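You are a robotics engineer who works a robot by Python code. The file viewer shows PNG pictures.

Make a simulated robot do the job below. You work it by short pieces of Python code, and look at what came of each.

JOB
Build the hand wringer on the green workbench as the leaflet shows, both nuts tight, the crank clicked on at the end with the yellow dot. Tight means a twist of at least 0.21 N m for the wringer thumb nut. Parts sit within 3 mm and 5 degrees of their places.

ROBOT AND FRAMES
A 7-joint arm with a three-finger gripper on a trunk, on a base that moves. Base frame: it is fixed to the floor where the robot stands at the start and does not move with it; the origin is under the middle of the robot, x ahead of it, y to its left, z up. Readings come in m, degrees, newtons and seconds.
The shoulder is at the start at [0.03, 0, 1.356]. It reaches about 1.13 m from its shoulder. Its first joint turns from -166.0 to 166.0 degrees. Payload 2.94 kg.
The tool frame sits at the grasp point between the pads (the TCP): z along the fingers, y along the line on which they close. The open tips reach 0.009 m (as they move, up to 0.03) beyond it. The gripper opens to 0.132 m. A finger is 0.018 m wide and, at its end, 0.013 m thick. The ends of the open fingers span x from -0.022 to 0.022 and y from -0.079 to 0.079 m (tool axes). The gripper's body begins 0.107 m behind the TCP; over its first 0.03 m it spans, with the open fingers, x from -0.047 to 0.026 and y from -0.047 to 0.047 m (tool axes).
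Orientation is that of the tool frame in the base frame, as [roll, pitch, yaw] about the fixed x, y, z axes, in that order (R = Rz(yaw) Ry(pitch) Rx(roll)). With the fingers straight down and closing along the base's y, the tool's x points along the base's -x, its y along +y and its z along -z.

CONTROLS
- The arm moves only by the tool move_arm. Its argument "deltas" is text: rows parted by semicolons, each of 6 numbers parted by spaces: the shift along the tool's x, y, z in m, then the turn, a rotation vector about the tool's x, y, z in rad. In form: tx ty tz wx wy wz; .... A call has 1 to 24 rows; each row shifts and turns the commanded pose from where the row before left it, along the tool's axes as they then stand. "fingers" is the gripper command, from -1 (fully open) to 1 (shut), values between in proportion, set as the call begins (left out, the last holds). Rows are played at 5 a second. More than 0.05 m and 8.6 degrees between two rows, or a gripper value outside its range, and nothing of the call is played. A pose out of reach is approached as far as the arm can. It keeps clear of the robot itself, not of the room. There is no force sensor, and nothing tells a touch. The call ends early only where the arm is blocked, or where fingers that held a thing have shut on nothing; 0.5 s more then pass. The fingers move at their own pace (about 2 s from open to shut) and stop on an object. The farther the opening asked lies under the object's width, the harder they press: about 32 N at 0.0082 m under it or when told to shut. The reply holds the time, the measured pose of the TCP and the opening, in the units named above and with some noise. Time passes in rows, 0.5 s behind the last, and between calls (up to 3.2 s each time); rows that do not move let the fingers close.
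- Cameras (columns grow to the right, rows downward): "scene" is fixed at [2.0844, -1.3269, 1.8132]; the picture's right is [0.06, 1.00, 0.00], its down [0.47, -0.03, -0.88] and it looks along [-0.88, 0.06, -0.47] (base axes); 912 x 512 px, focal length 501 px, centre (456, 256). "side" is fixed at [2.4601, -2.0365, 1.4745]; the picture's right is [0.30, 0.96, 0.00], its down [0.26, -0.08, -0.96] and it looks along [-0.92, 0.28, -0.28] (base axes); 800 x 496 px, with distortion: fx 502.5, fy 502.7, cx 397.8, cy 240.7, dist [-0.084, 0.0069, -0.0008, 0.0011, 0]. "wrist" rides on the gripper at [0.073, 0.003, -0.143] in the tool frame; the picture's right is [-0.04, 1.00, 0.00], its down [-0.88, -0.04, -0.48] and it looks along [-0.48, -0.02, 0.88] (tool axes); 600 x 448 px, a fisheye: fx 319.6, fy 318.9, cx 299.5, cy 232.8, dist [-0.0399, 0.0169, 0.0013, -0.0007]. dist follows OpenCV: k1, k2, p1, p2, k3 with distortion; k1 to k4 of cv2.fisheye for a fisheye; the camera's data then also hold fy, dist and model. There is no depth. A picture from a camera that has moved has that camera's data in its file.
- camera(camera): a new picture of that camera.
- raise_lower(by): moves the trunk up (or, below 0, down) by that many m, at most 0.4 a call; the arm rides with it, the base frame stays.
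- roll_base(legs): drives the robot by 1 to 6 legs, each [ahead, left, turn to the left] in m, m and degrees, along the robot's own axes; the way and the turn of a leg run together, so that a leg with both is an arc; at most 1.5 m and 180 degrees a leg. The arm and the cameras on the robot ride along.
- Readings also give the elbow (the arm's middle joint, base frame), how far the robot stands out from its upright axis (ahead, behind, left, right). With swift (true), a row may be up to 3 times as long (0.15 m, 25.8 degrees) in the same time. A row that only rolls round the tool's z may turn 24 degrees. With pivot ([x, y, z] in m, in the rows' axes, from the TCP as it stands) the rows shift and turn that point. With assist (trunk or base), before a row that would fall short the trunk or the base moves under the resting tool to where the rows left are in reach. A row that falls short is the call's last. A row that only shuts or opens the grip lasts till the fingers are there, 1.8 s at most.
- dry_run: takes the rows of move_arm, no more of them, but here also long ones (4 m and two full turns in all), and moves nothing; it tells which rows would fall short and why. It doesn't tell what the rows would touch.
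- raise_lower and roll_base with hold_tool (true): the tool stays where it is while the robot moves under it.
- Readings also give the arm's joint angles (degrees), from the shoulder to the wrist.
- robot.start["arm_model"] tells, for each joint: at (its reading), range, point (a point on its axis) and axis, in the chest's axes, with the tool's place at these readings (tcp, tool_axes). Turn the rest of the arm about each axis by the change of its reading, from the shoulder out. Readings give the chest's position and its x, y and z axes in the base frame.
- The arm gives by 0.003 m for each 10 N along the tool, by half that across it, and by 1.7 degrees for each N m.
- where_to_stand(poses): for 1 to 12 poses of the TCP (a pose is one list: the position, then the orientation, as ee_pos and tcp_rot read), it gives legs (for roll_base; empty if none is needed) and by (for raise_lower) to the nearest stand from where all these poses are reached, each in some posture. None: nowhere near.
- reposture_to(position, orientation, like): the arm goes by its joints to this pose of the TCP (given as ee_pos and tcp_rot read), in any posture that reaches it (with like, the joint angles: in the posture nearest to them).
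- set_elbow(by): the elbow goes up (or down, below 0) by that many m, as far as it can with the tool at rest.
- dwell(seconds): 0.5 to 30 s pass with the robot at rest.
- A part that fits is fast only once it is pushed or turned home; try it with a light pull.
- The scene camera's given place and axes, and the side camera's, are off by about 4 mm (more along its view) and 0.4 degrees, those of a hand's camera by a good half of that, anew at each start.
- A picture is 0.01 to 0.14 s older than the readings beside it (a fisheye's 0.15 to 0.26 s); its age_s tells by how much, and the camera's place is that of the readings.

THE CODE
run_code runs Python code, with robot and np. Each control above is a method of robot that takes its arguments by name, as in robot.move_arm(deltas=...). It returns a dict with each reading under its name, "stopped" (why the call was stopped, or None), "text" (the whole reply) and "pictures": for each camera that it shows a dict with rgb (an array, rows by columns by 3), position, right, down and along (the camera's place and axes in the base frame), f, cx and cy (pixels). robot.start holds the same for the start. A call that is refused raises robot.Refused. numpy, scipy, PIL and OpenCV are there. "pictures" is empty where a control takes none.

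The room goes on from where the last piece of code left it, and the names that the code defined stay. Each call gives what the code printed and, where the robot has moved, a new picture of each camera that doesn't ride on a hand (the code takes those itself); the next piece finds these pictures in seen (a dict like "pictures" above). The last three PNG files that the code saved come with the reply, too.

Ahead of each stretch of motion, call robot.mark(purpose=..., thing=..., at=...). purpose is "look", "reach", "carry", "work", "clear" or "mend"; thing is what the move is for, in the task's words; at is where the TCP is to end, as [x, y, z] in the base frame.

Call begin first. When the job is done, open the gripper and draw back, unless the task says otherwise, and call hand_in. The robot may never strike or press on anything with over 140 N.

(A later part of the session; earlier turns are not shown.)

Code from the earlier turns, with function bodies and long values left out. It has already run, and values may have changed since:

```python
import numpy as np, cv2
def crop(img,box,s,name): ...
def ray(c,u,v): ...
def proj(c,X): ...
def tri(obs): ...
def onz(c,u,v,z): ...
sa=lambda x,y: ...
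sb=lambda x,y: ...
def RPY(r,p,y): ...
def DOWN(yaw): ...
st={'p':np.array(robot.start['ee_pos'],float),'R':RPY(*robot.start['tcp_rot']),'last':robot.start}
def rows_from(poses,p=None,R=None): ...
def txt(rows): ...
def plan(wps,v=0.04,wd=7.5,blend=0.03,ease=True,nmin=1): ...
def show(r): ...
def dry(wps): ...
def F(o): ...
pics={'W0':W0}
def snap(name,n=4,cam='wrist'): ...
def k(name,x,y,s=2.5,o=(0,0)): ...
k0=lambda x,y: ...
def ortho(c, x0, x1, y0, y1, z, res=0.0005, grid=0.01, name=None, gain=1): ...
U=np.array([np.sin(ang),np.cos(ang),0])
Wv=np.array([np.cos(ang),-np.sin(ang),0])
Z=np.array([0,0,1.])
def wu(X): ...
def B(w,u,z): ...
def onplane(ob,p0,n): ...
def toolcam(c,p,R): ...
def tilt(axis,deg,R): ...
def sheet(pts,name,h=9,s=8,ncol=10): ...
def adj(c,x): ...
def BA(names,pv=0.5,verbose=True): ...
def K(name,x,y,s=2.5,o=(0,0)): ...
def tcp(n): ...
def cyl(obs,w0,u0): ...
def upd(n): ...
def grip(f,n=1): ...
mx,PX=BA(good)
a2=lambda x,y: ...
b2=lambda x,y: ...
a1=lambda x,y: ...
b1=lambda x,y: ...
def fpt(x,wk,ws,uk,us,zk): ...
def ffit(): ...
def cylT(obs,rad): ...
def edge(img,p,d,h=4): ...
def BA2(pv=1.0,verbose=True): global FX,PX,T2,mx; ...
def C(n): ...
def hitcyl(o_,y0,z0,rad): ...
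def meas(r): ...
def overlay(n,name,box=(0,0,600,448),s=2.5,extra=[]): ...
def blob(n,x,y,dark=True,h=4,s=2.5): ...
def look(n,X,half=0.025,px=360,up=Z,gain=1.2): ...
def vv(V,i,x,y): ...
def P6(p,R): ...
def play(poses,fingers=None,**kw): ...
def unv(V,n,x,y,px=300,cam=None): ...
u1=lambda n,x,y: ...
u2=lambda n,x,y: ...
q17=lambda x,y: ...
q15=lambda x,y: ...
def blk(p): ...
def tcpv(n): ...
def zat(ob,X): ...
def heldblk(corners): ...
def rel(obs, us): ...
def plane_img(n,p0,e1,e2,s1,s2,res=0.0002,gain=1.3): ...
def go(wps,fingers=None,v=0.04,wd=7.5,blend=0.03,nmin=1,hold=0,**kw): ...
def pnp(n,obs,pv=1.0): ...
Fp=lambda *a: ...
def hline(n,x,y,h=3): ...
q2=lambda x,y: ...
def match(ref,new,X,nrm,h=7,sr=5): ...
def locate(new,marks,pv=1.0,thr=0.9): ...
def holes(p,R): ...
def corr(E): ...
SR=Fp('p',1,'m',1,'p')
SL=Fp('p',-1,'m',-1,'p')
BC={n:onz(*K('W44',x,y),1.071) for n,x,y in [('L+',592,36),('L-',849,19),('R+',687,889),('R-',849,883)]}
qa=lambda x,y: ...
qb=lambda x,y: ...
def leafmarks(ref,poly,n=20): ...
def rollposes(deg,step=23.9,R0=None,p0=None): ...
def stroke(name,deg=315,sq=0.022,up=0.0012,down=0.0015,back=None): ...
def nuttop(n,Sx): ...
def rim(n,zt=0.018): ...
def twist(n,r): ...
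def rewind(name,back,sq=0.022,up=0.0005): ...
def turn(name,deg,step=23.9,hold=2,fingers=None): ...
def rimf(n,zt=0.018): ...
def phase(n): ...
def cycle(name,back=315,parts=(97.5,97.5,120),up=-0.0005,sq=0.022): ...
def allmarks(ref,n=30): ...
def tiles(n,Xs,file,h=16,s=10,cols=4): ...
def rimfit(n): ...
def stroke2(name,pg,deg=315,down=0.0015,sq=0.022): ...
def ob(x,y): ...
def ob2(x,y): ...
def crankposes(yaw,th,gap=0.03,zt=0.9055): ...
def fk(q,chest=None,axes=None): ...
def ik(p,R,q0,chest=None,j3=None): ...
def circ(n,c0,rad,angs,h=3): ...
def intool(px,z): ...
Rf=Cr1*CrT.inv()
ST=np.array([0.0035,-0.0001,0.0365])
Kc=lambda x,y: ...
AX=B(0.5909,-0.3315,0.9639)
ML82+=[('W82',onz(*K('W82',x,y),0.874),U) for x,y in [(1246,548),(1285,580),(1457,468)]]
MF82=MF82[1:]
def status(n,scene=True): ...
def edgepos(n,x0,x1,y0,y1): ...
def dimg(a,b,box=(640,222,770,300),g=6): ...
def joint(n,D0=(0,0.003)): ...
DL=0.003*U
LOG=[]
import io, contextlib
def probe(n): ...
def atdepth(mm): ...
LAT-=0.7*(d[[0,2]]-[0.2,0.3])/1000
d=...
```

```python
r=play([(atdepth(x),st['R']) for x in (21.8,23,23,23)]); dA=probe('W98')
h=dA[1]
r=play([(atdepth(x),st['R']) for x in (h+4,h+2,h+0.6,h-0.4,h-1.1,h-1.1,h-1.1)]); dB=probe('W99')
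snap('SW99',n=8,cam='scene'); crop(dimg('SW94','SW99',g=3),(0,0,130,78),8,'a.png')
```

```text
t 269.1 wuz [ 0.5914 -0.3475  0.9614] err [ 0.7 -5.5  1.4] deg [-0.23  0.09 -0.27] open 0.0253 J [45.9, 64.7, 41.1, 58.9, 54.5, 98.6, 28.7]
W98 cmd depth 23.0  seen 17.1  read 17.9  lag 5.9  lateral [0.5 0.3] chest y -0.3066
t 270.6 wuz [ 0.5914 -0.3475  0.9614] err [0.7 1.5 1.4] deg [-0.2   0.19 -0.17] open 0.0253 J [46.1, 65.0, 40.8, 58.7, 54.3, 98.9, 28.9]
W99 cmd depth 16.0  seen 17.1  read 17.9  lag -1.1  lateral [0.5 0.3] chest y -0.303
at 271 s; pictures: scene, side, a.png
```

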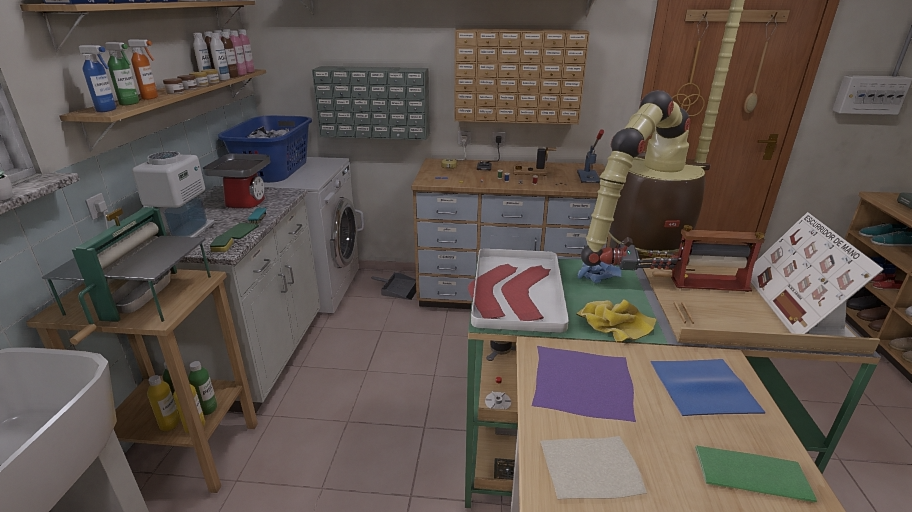

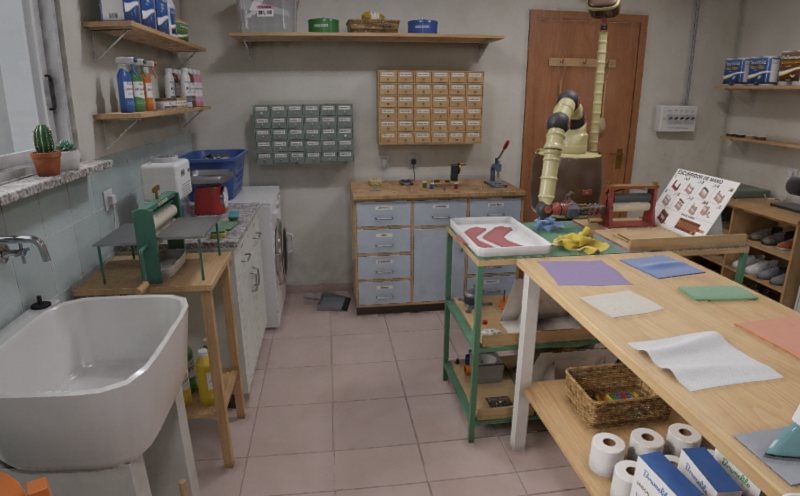

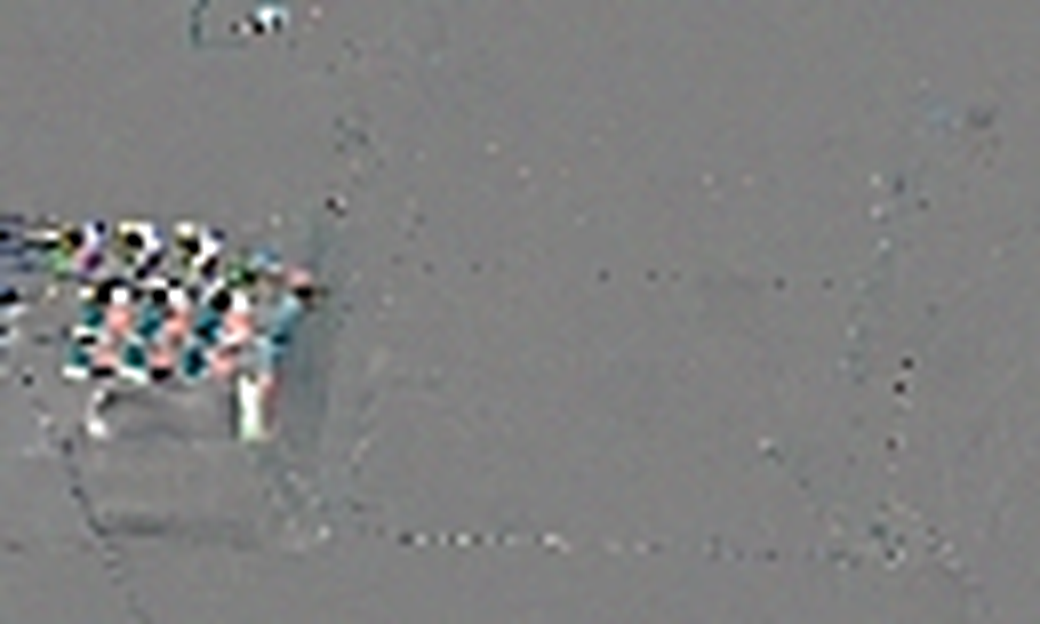

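```python
fin=B(0.49,-0.44,1.09)
robot.mark(purpose='clear',thing='crank',at=list(fin))
r=play([(atdepth(h+1.4),st['R'])]*1)
r=grip(F(0.05)); d=probe('W100')
R2=tilt(Z,-22,tilt(Wv,-8,Rf))
print(wu(R2.apply([0,0,1])))
r=go([(st['p']+B(0,-0.045,0.006),None),(fin,R2)],fingers=-1.0,v=0.025,blend=0.02,hold=2)
snap('W101',n=6); pics['W101']['position']=pics['W101']['position']-DL
crop(pics['W101']['rgb'],(0,0,600,448),2.5,'a.png')
snap('S17',n=8,cam='scene'); snap('D7',n=8,cam='side')
crop(np.vstack([pics['S17']['rgb'][215:345,570:790],pics['D7']['rgb'][170:270,490:710]]),(0,0,220,230),6,'b.png')
crop(np.hstack([pics[x]['rgb'][150:380,230:390] for x in ['W99','W100']]),(0,0,320,230),4.5,'c.png')
```

```text
t 271.0 wuz [ 0.5914 -0.3475  0.9614] err [ 0.7 -1.   1.4] deg [-0.23  0.19 -0.37] open 0.0253 J [46.0, 65.0, 40.9, 58.7, 54.4, 98.8, 28.9]
t 272.2 wuz [ 0.5906 -0.3462  0.9591] err [-0.   0.3 -1. ] deg [-0.14  0.19 -0.18] open 0.0496 J [46.0, 65.0, 41.0, 58.8, 54.4, 98.8, 28.8]
W100 cmd depth 18.5  seen 19.1  read 18.5  lag -0.6  lateral [ 0.6 -0.6] chest y -0.3029
[ 0.371   0.9182 -0.1392]
t 274.7 wuz [ 0.4907 -0.4409  1.0888] err [ 0.7 -0.9 -1.2] deg [-0.11  0.3  -0.02] open 0.132 J [67.8, 34.4, 49.0, 85.6, 52.9, 88.3, 25.3]
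at 275 s; pictures: scene, side, a.png, b.png, c.png
```

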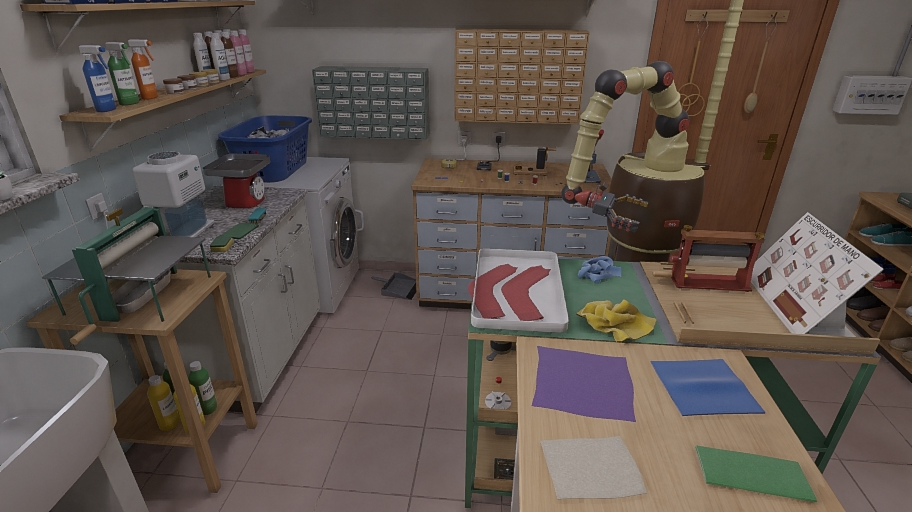

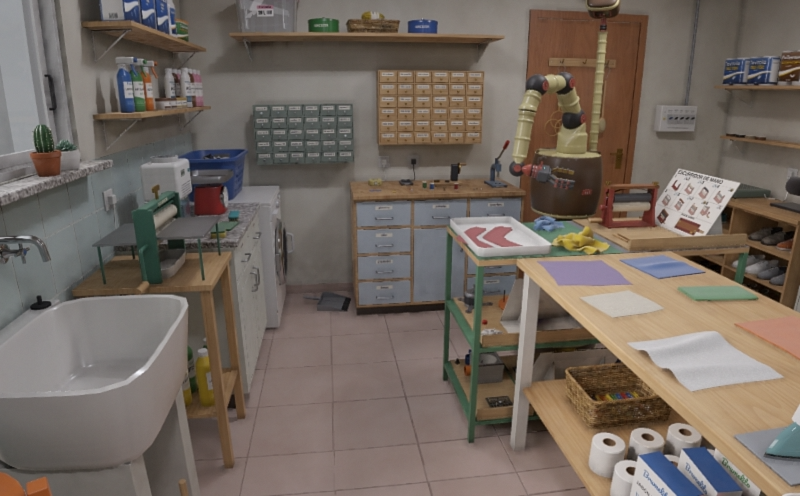

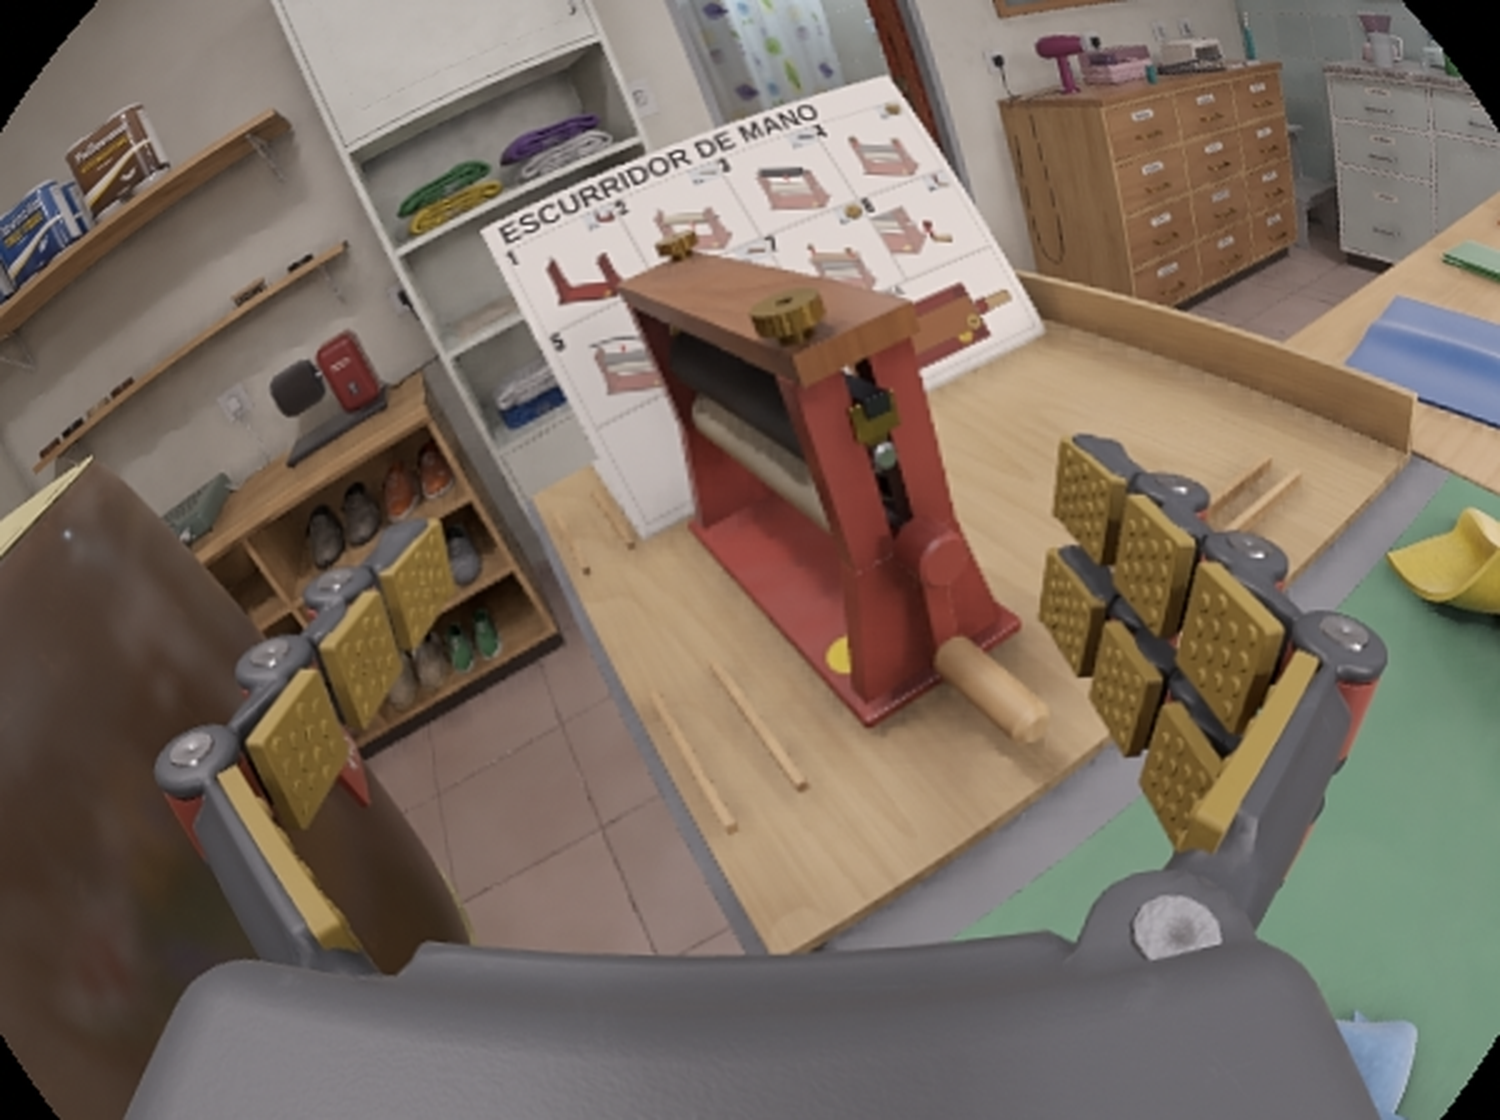

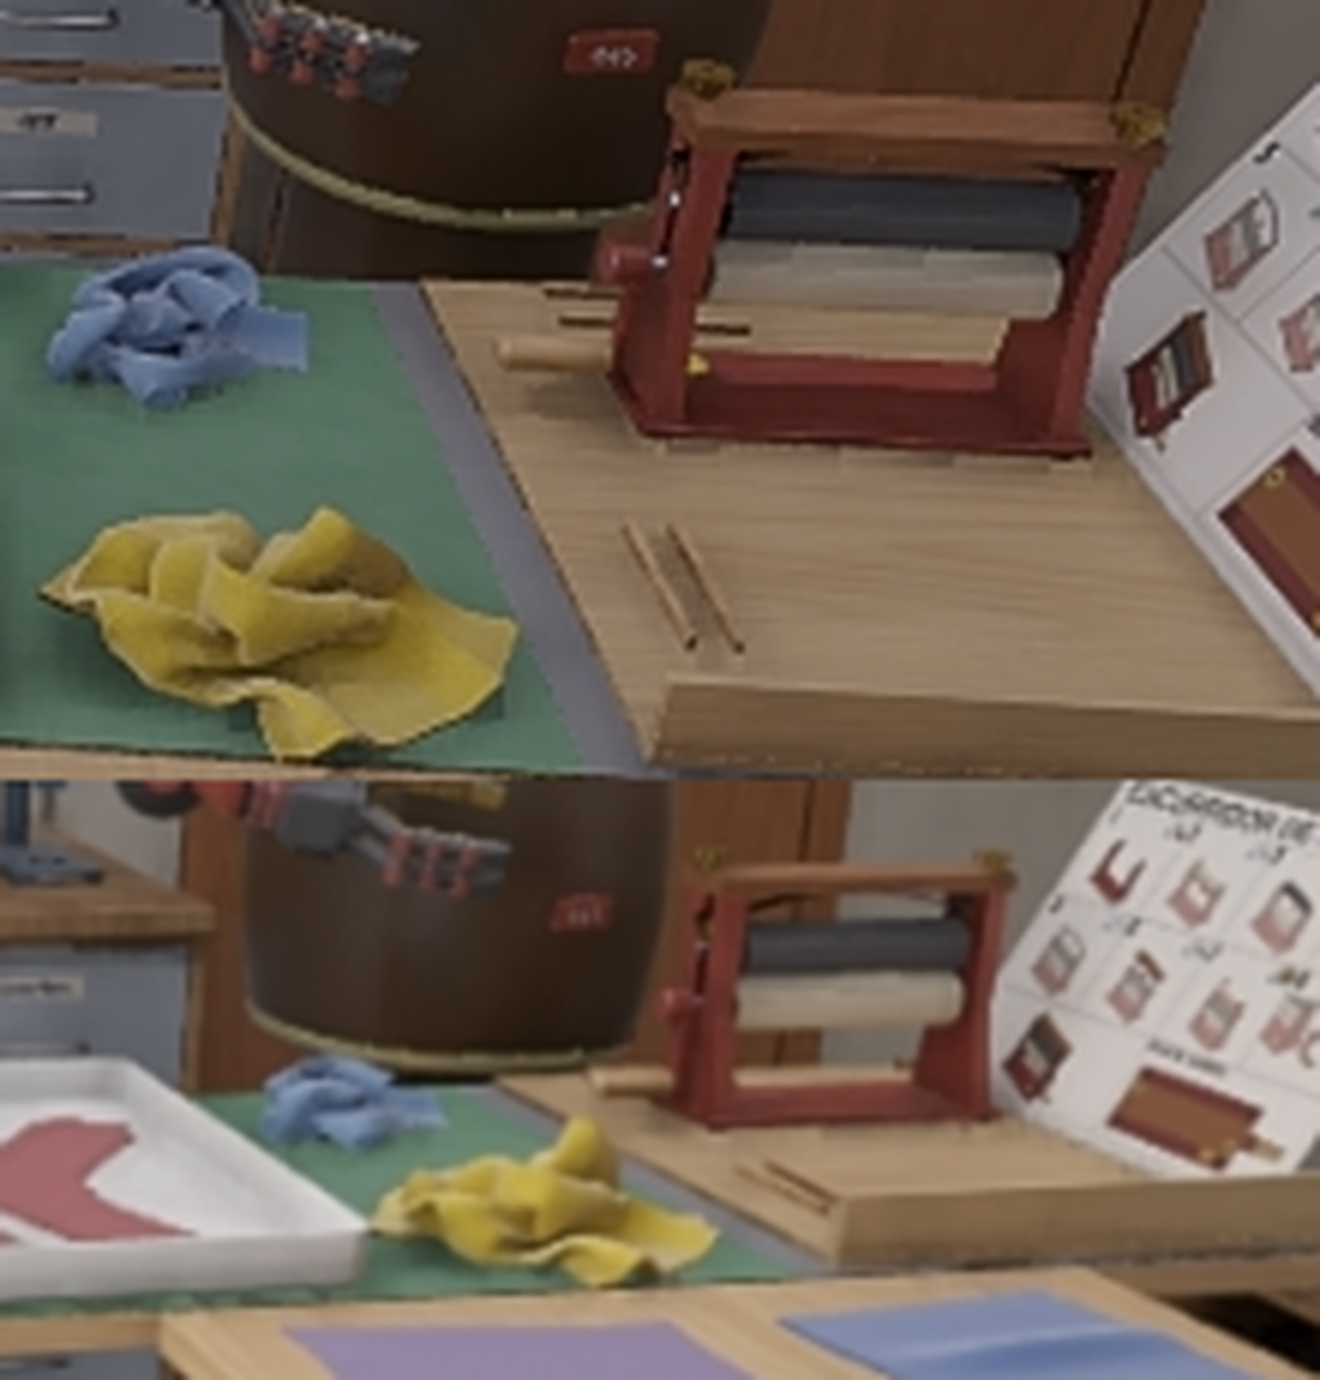

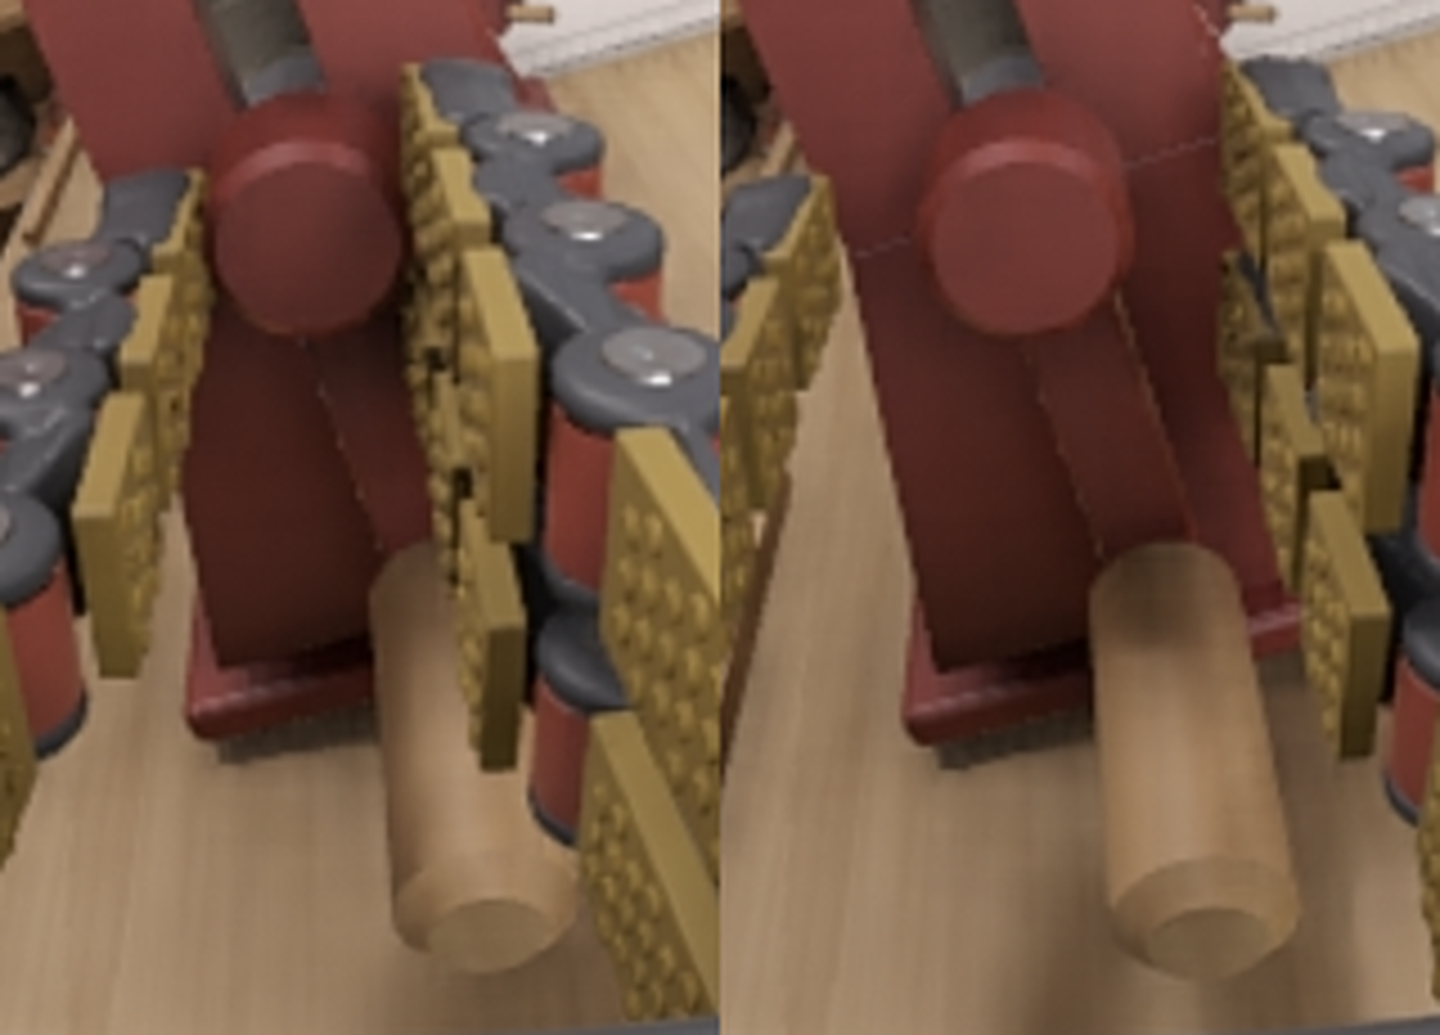

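```python
for n,hub,han in [('W99',(309,243),(490,935)),('W100',(303,243),(487,942))]:
    print(n,'hub end',wu(onplane(K(n,*hub,4.5,(230,150)),B(0,-0.337,0),U)),'handle end',wu(onplane(K(n,*han,4.5,(230,150)),B(0,-0.3908,0),U)))
XL3=[BC['L+'],BC['L-'],BC['R-'],PX['baseLL'],PX['baseLH'],PX['baseRL'],PX['leafBR'],PX['nutpic2'],B(0.5911,-0.3379,0.964),B(0.5911,-0.3908,0.9002),SL+0.001*Z,SR+0.001*Z]
tk=tiles('W101',XL3,'a.png')
crop(dimg('S0','S17',box=(0,0,912,512),g=2),(0,0,912,512),1.6,'b.png')
im=pics['W101']['rgb']; crop((255*(im/255.)**0.7).astype(np.uint8),(235,80,435,305),6,'c.png')
```

```text
W99 hub end [ 0.5916 -0.337   0.9648] handle end [ 0.5909 -0.3908  0.9002]
W100 hub end [ 0.5913 -0.337   0.965 ] handle end [ 0.5907 -0.3908  0.9007]
at 275 s; pictures: a.png, b.png, c.png
```

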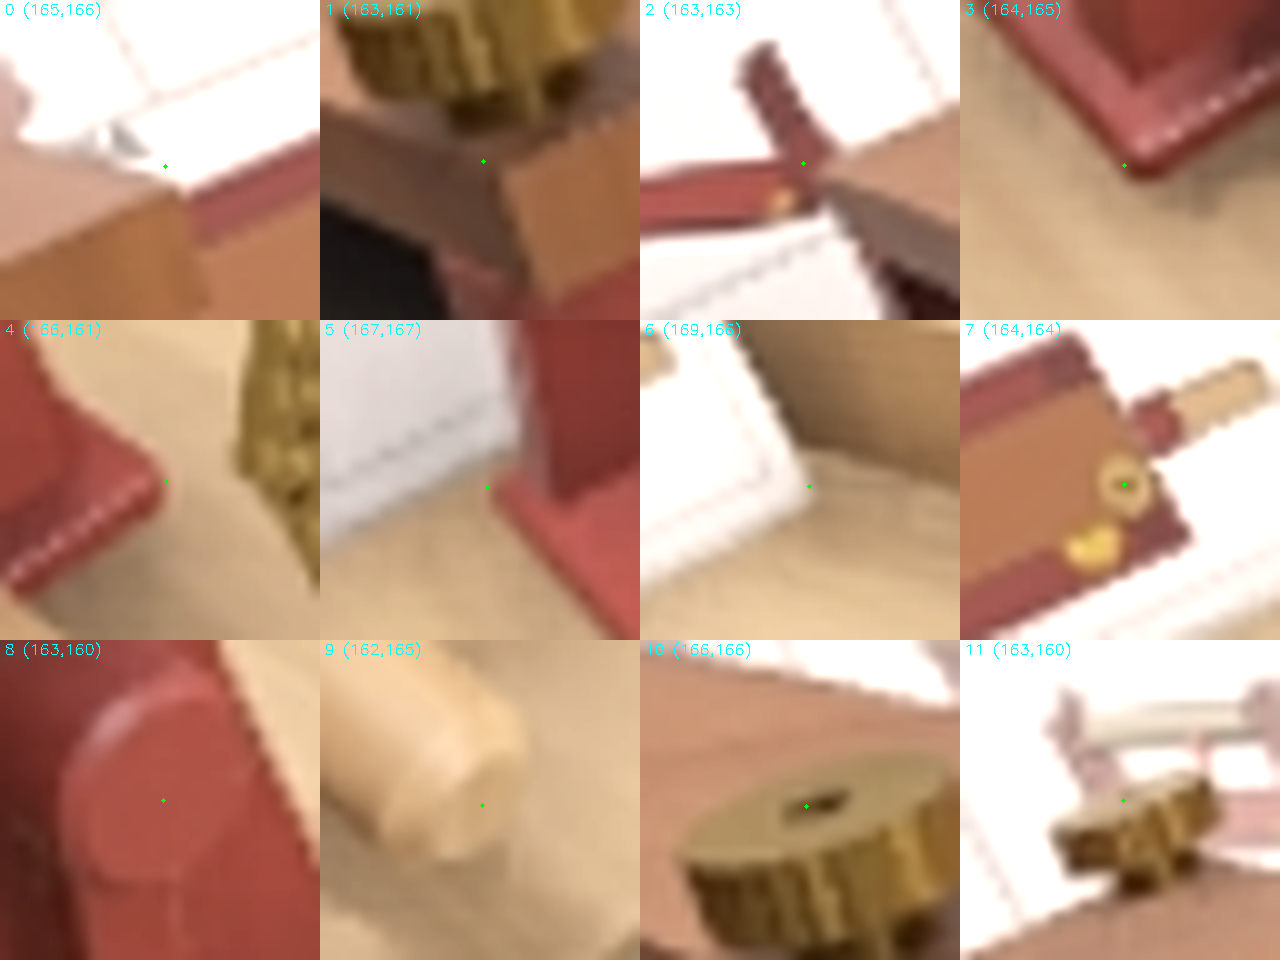

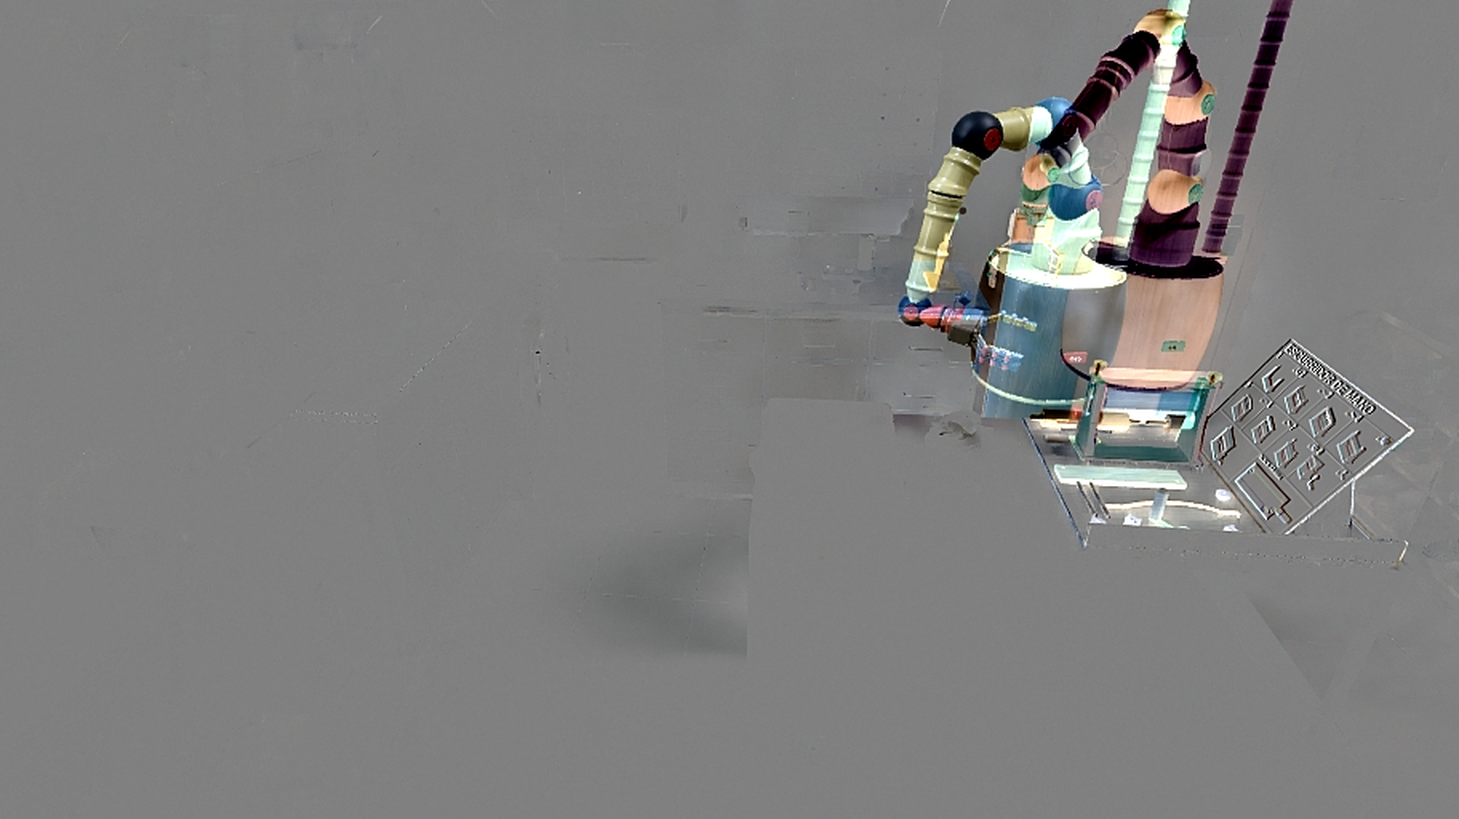

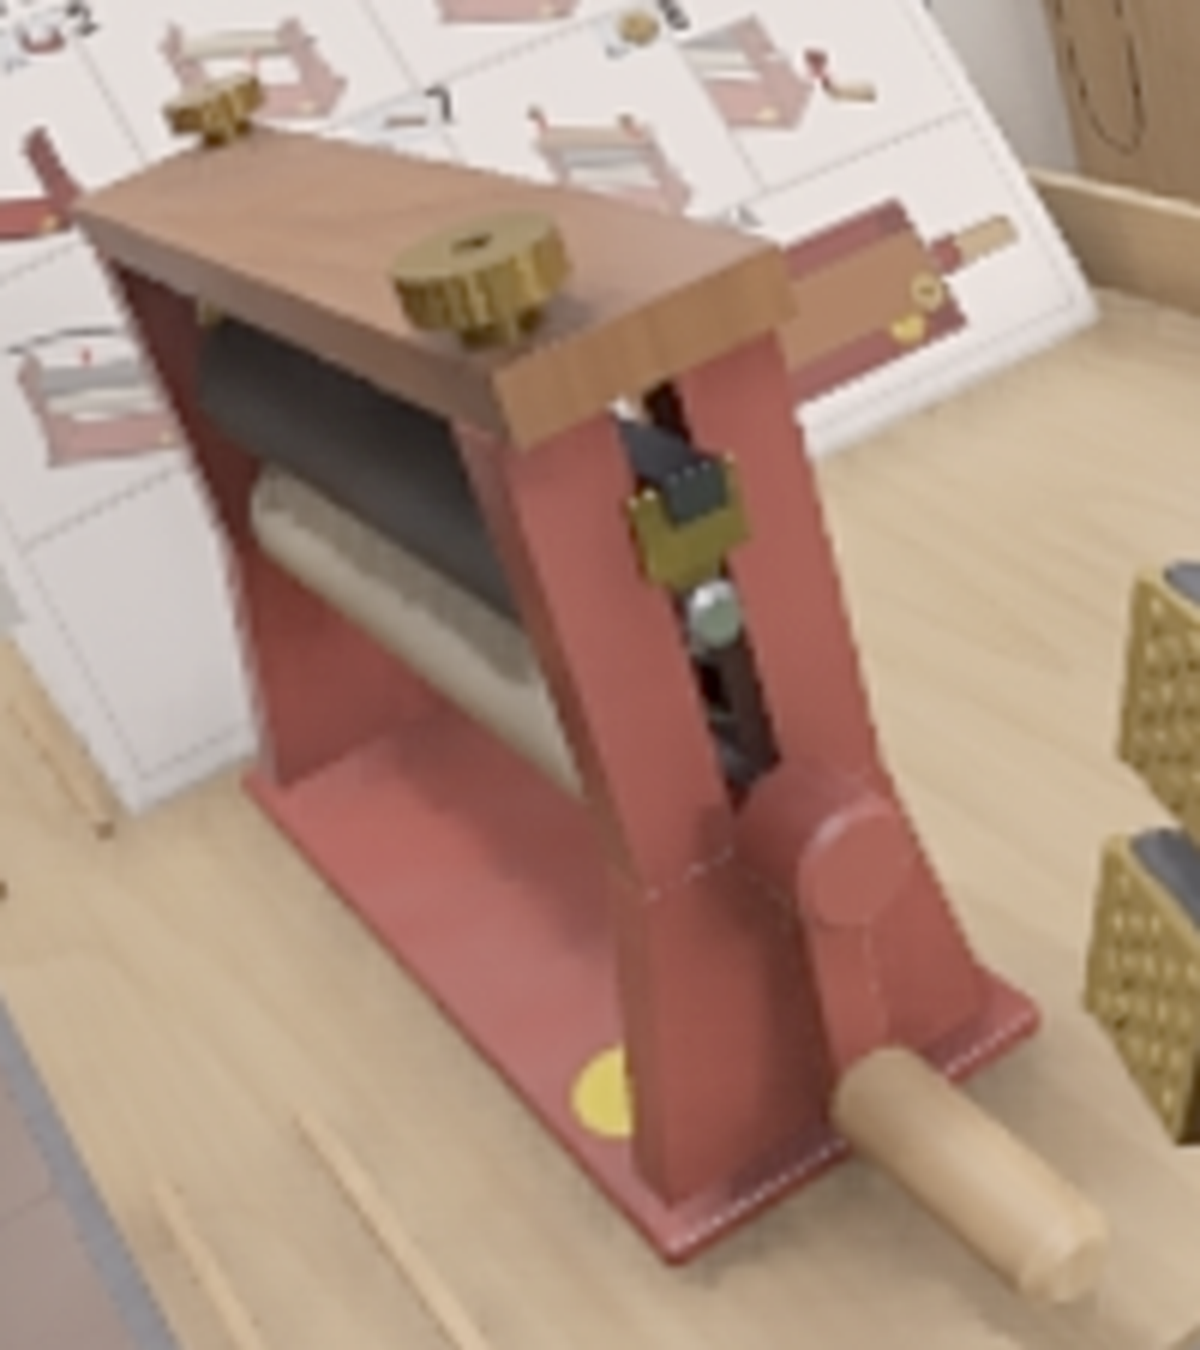

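```python
pnp('W101',[(XL3[0],tk(181,187)),(XL3[1],tk(500,170)),(XL3[2],tk(815,176)),(XL3[3],tk(1136,157)),(XL3[4],tk(163,478)),(XL3[5],tk(490,484)),(XL3[6],tk(813,487)),(XL3[7],tk(1125,483))],pv=2)
c=C('W101'); o=lambda x,y:(c,)+tk(x,y)[1:]
print('hub end',*[wu(a) if i==0 else a for i,a in enumerate(tri([o(160,787),K('W100',303,243,4.5,(230,150))]))])
print('handle end',*[wu(a) if i==0 else a for i,a in enumerate(tri([o(477,802),K('W100',487,942,4.5,(230,150))]))])
print('nut 2 top',wu(onplane(o(816,806),SL,U)),'nut 1 top',wu(onplane(o(1133,805),SR,U)))
```

```text
W101 pnp [-2.3 -0.9 -3.7 -2.8  1.6  0. ] [-0.4 -0.7  0.1  0.3 -0.  -0.9 -0.2  0.1  0.5  0.   0.6  0.  -0.4  0.
  0.   0.2]
hub end [ 0.5912 -0.3359  0.9646] [-0.   0.2  0.  -0.1]
handle end [ 0.5905 -0.39    0.8996] [-0.1 -0.2  0.   0.1]
nut 2 top [ 0.573  -0.297   1.0873] nut 1 top [ 0.6083 -0.0672  1.0858]
at 275 s; pictures: none, as the robot has not moved
```

Request:
hand_in()

```text
Handed in.
```

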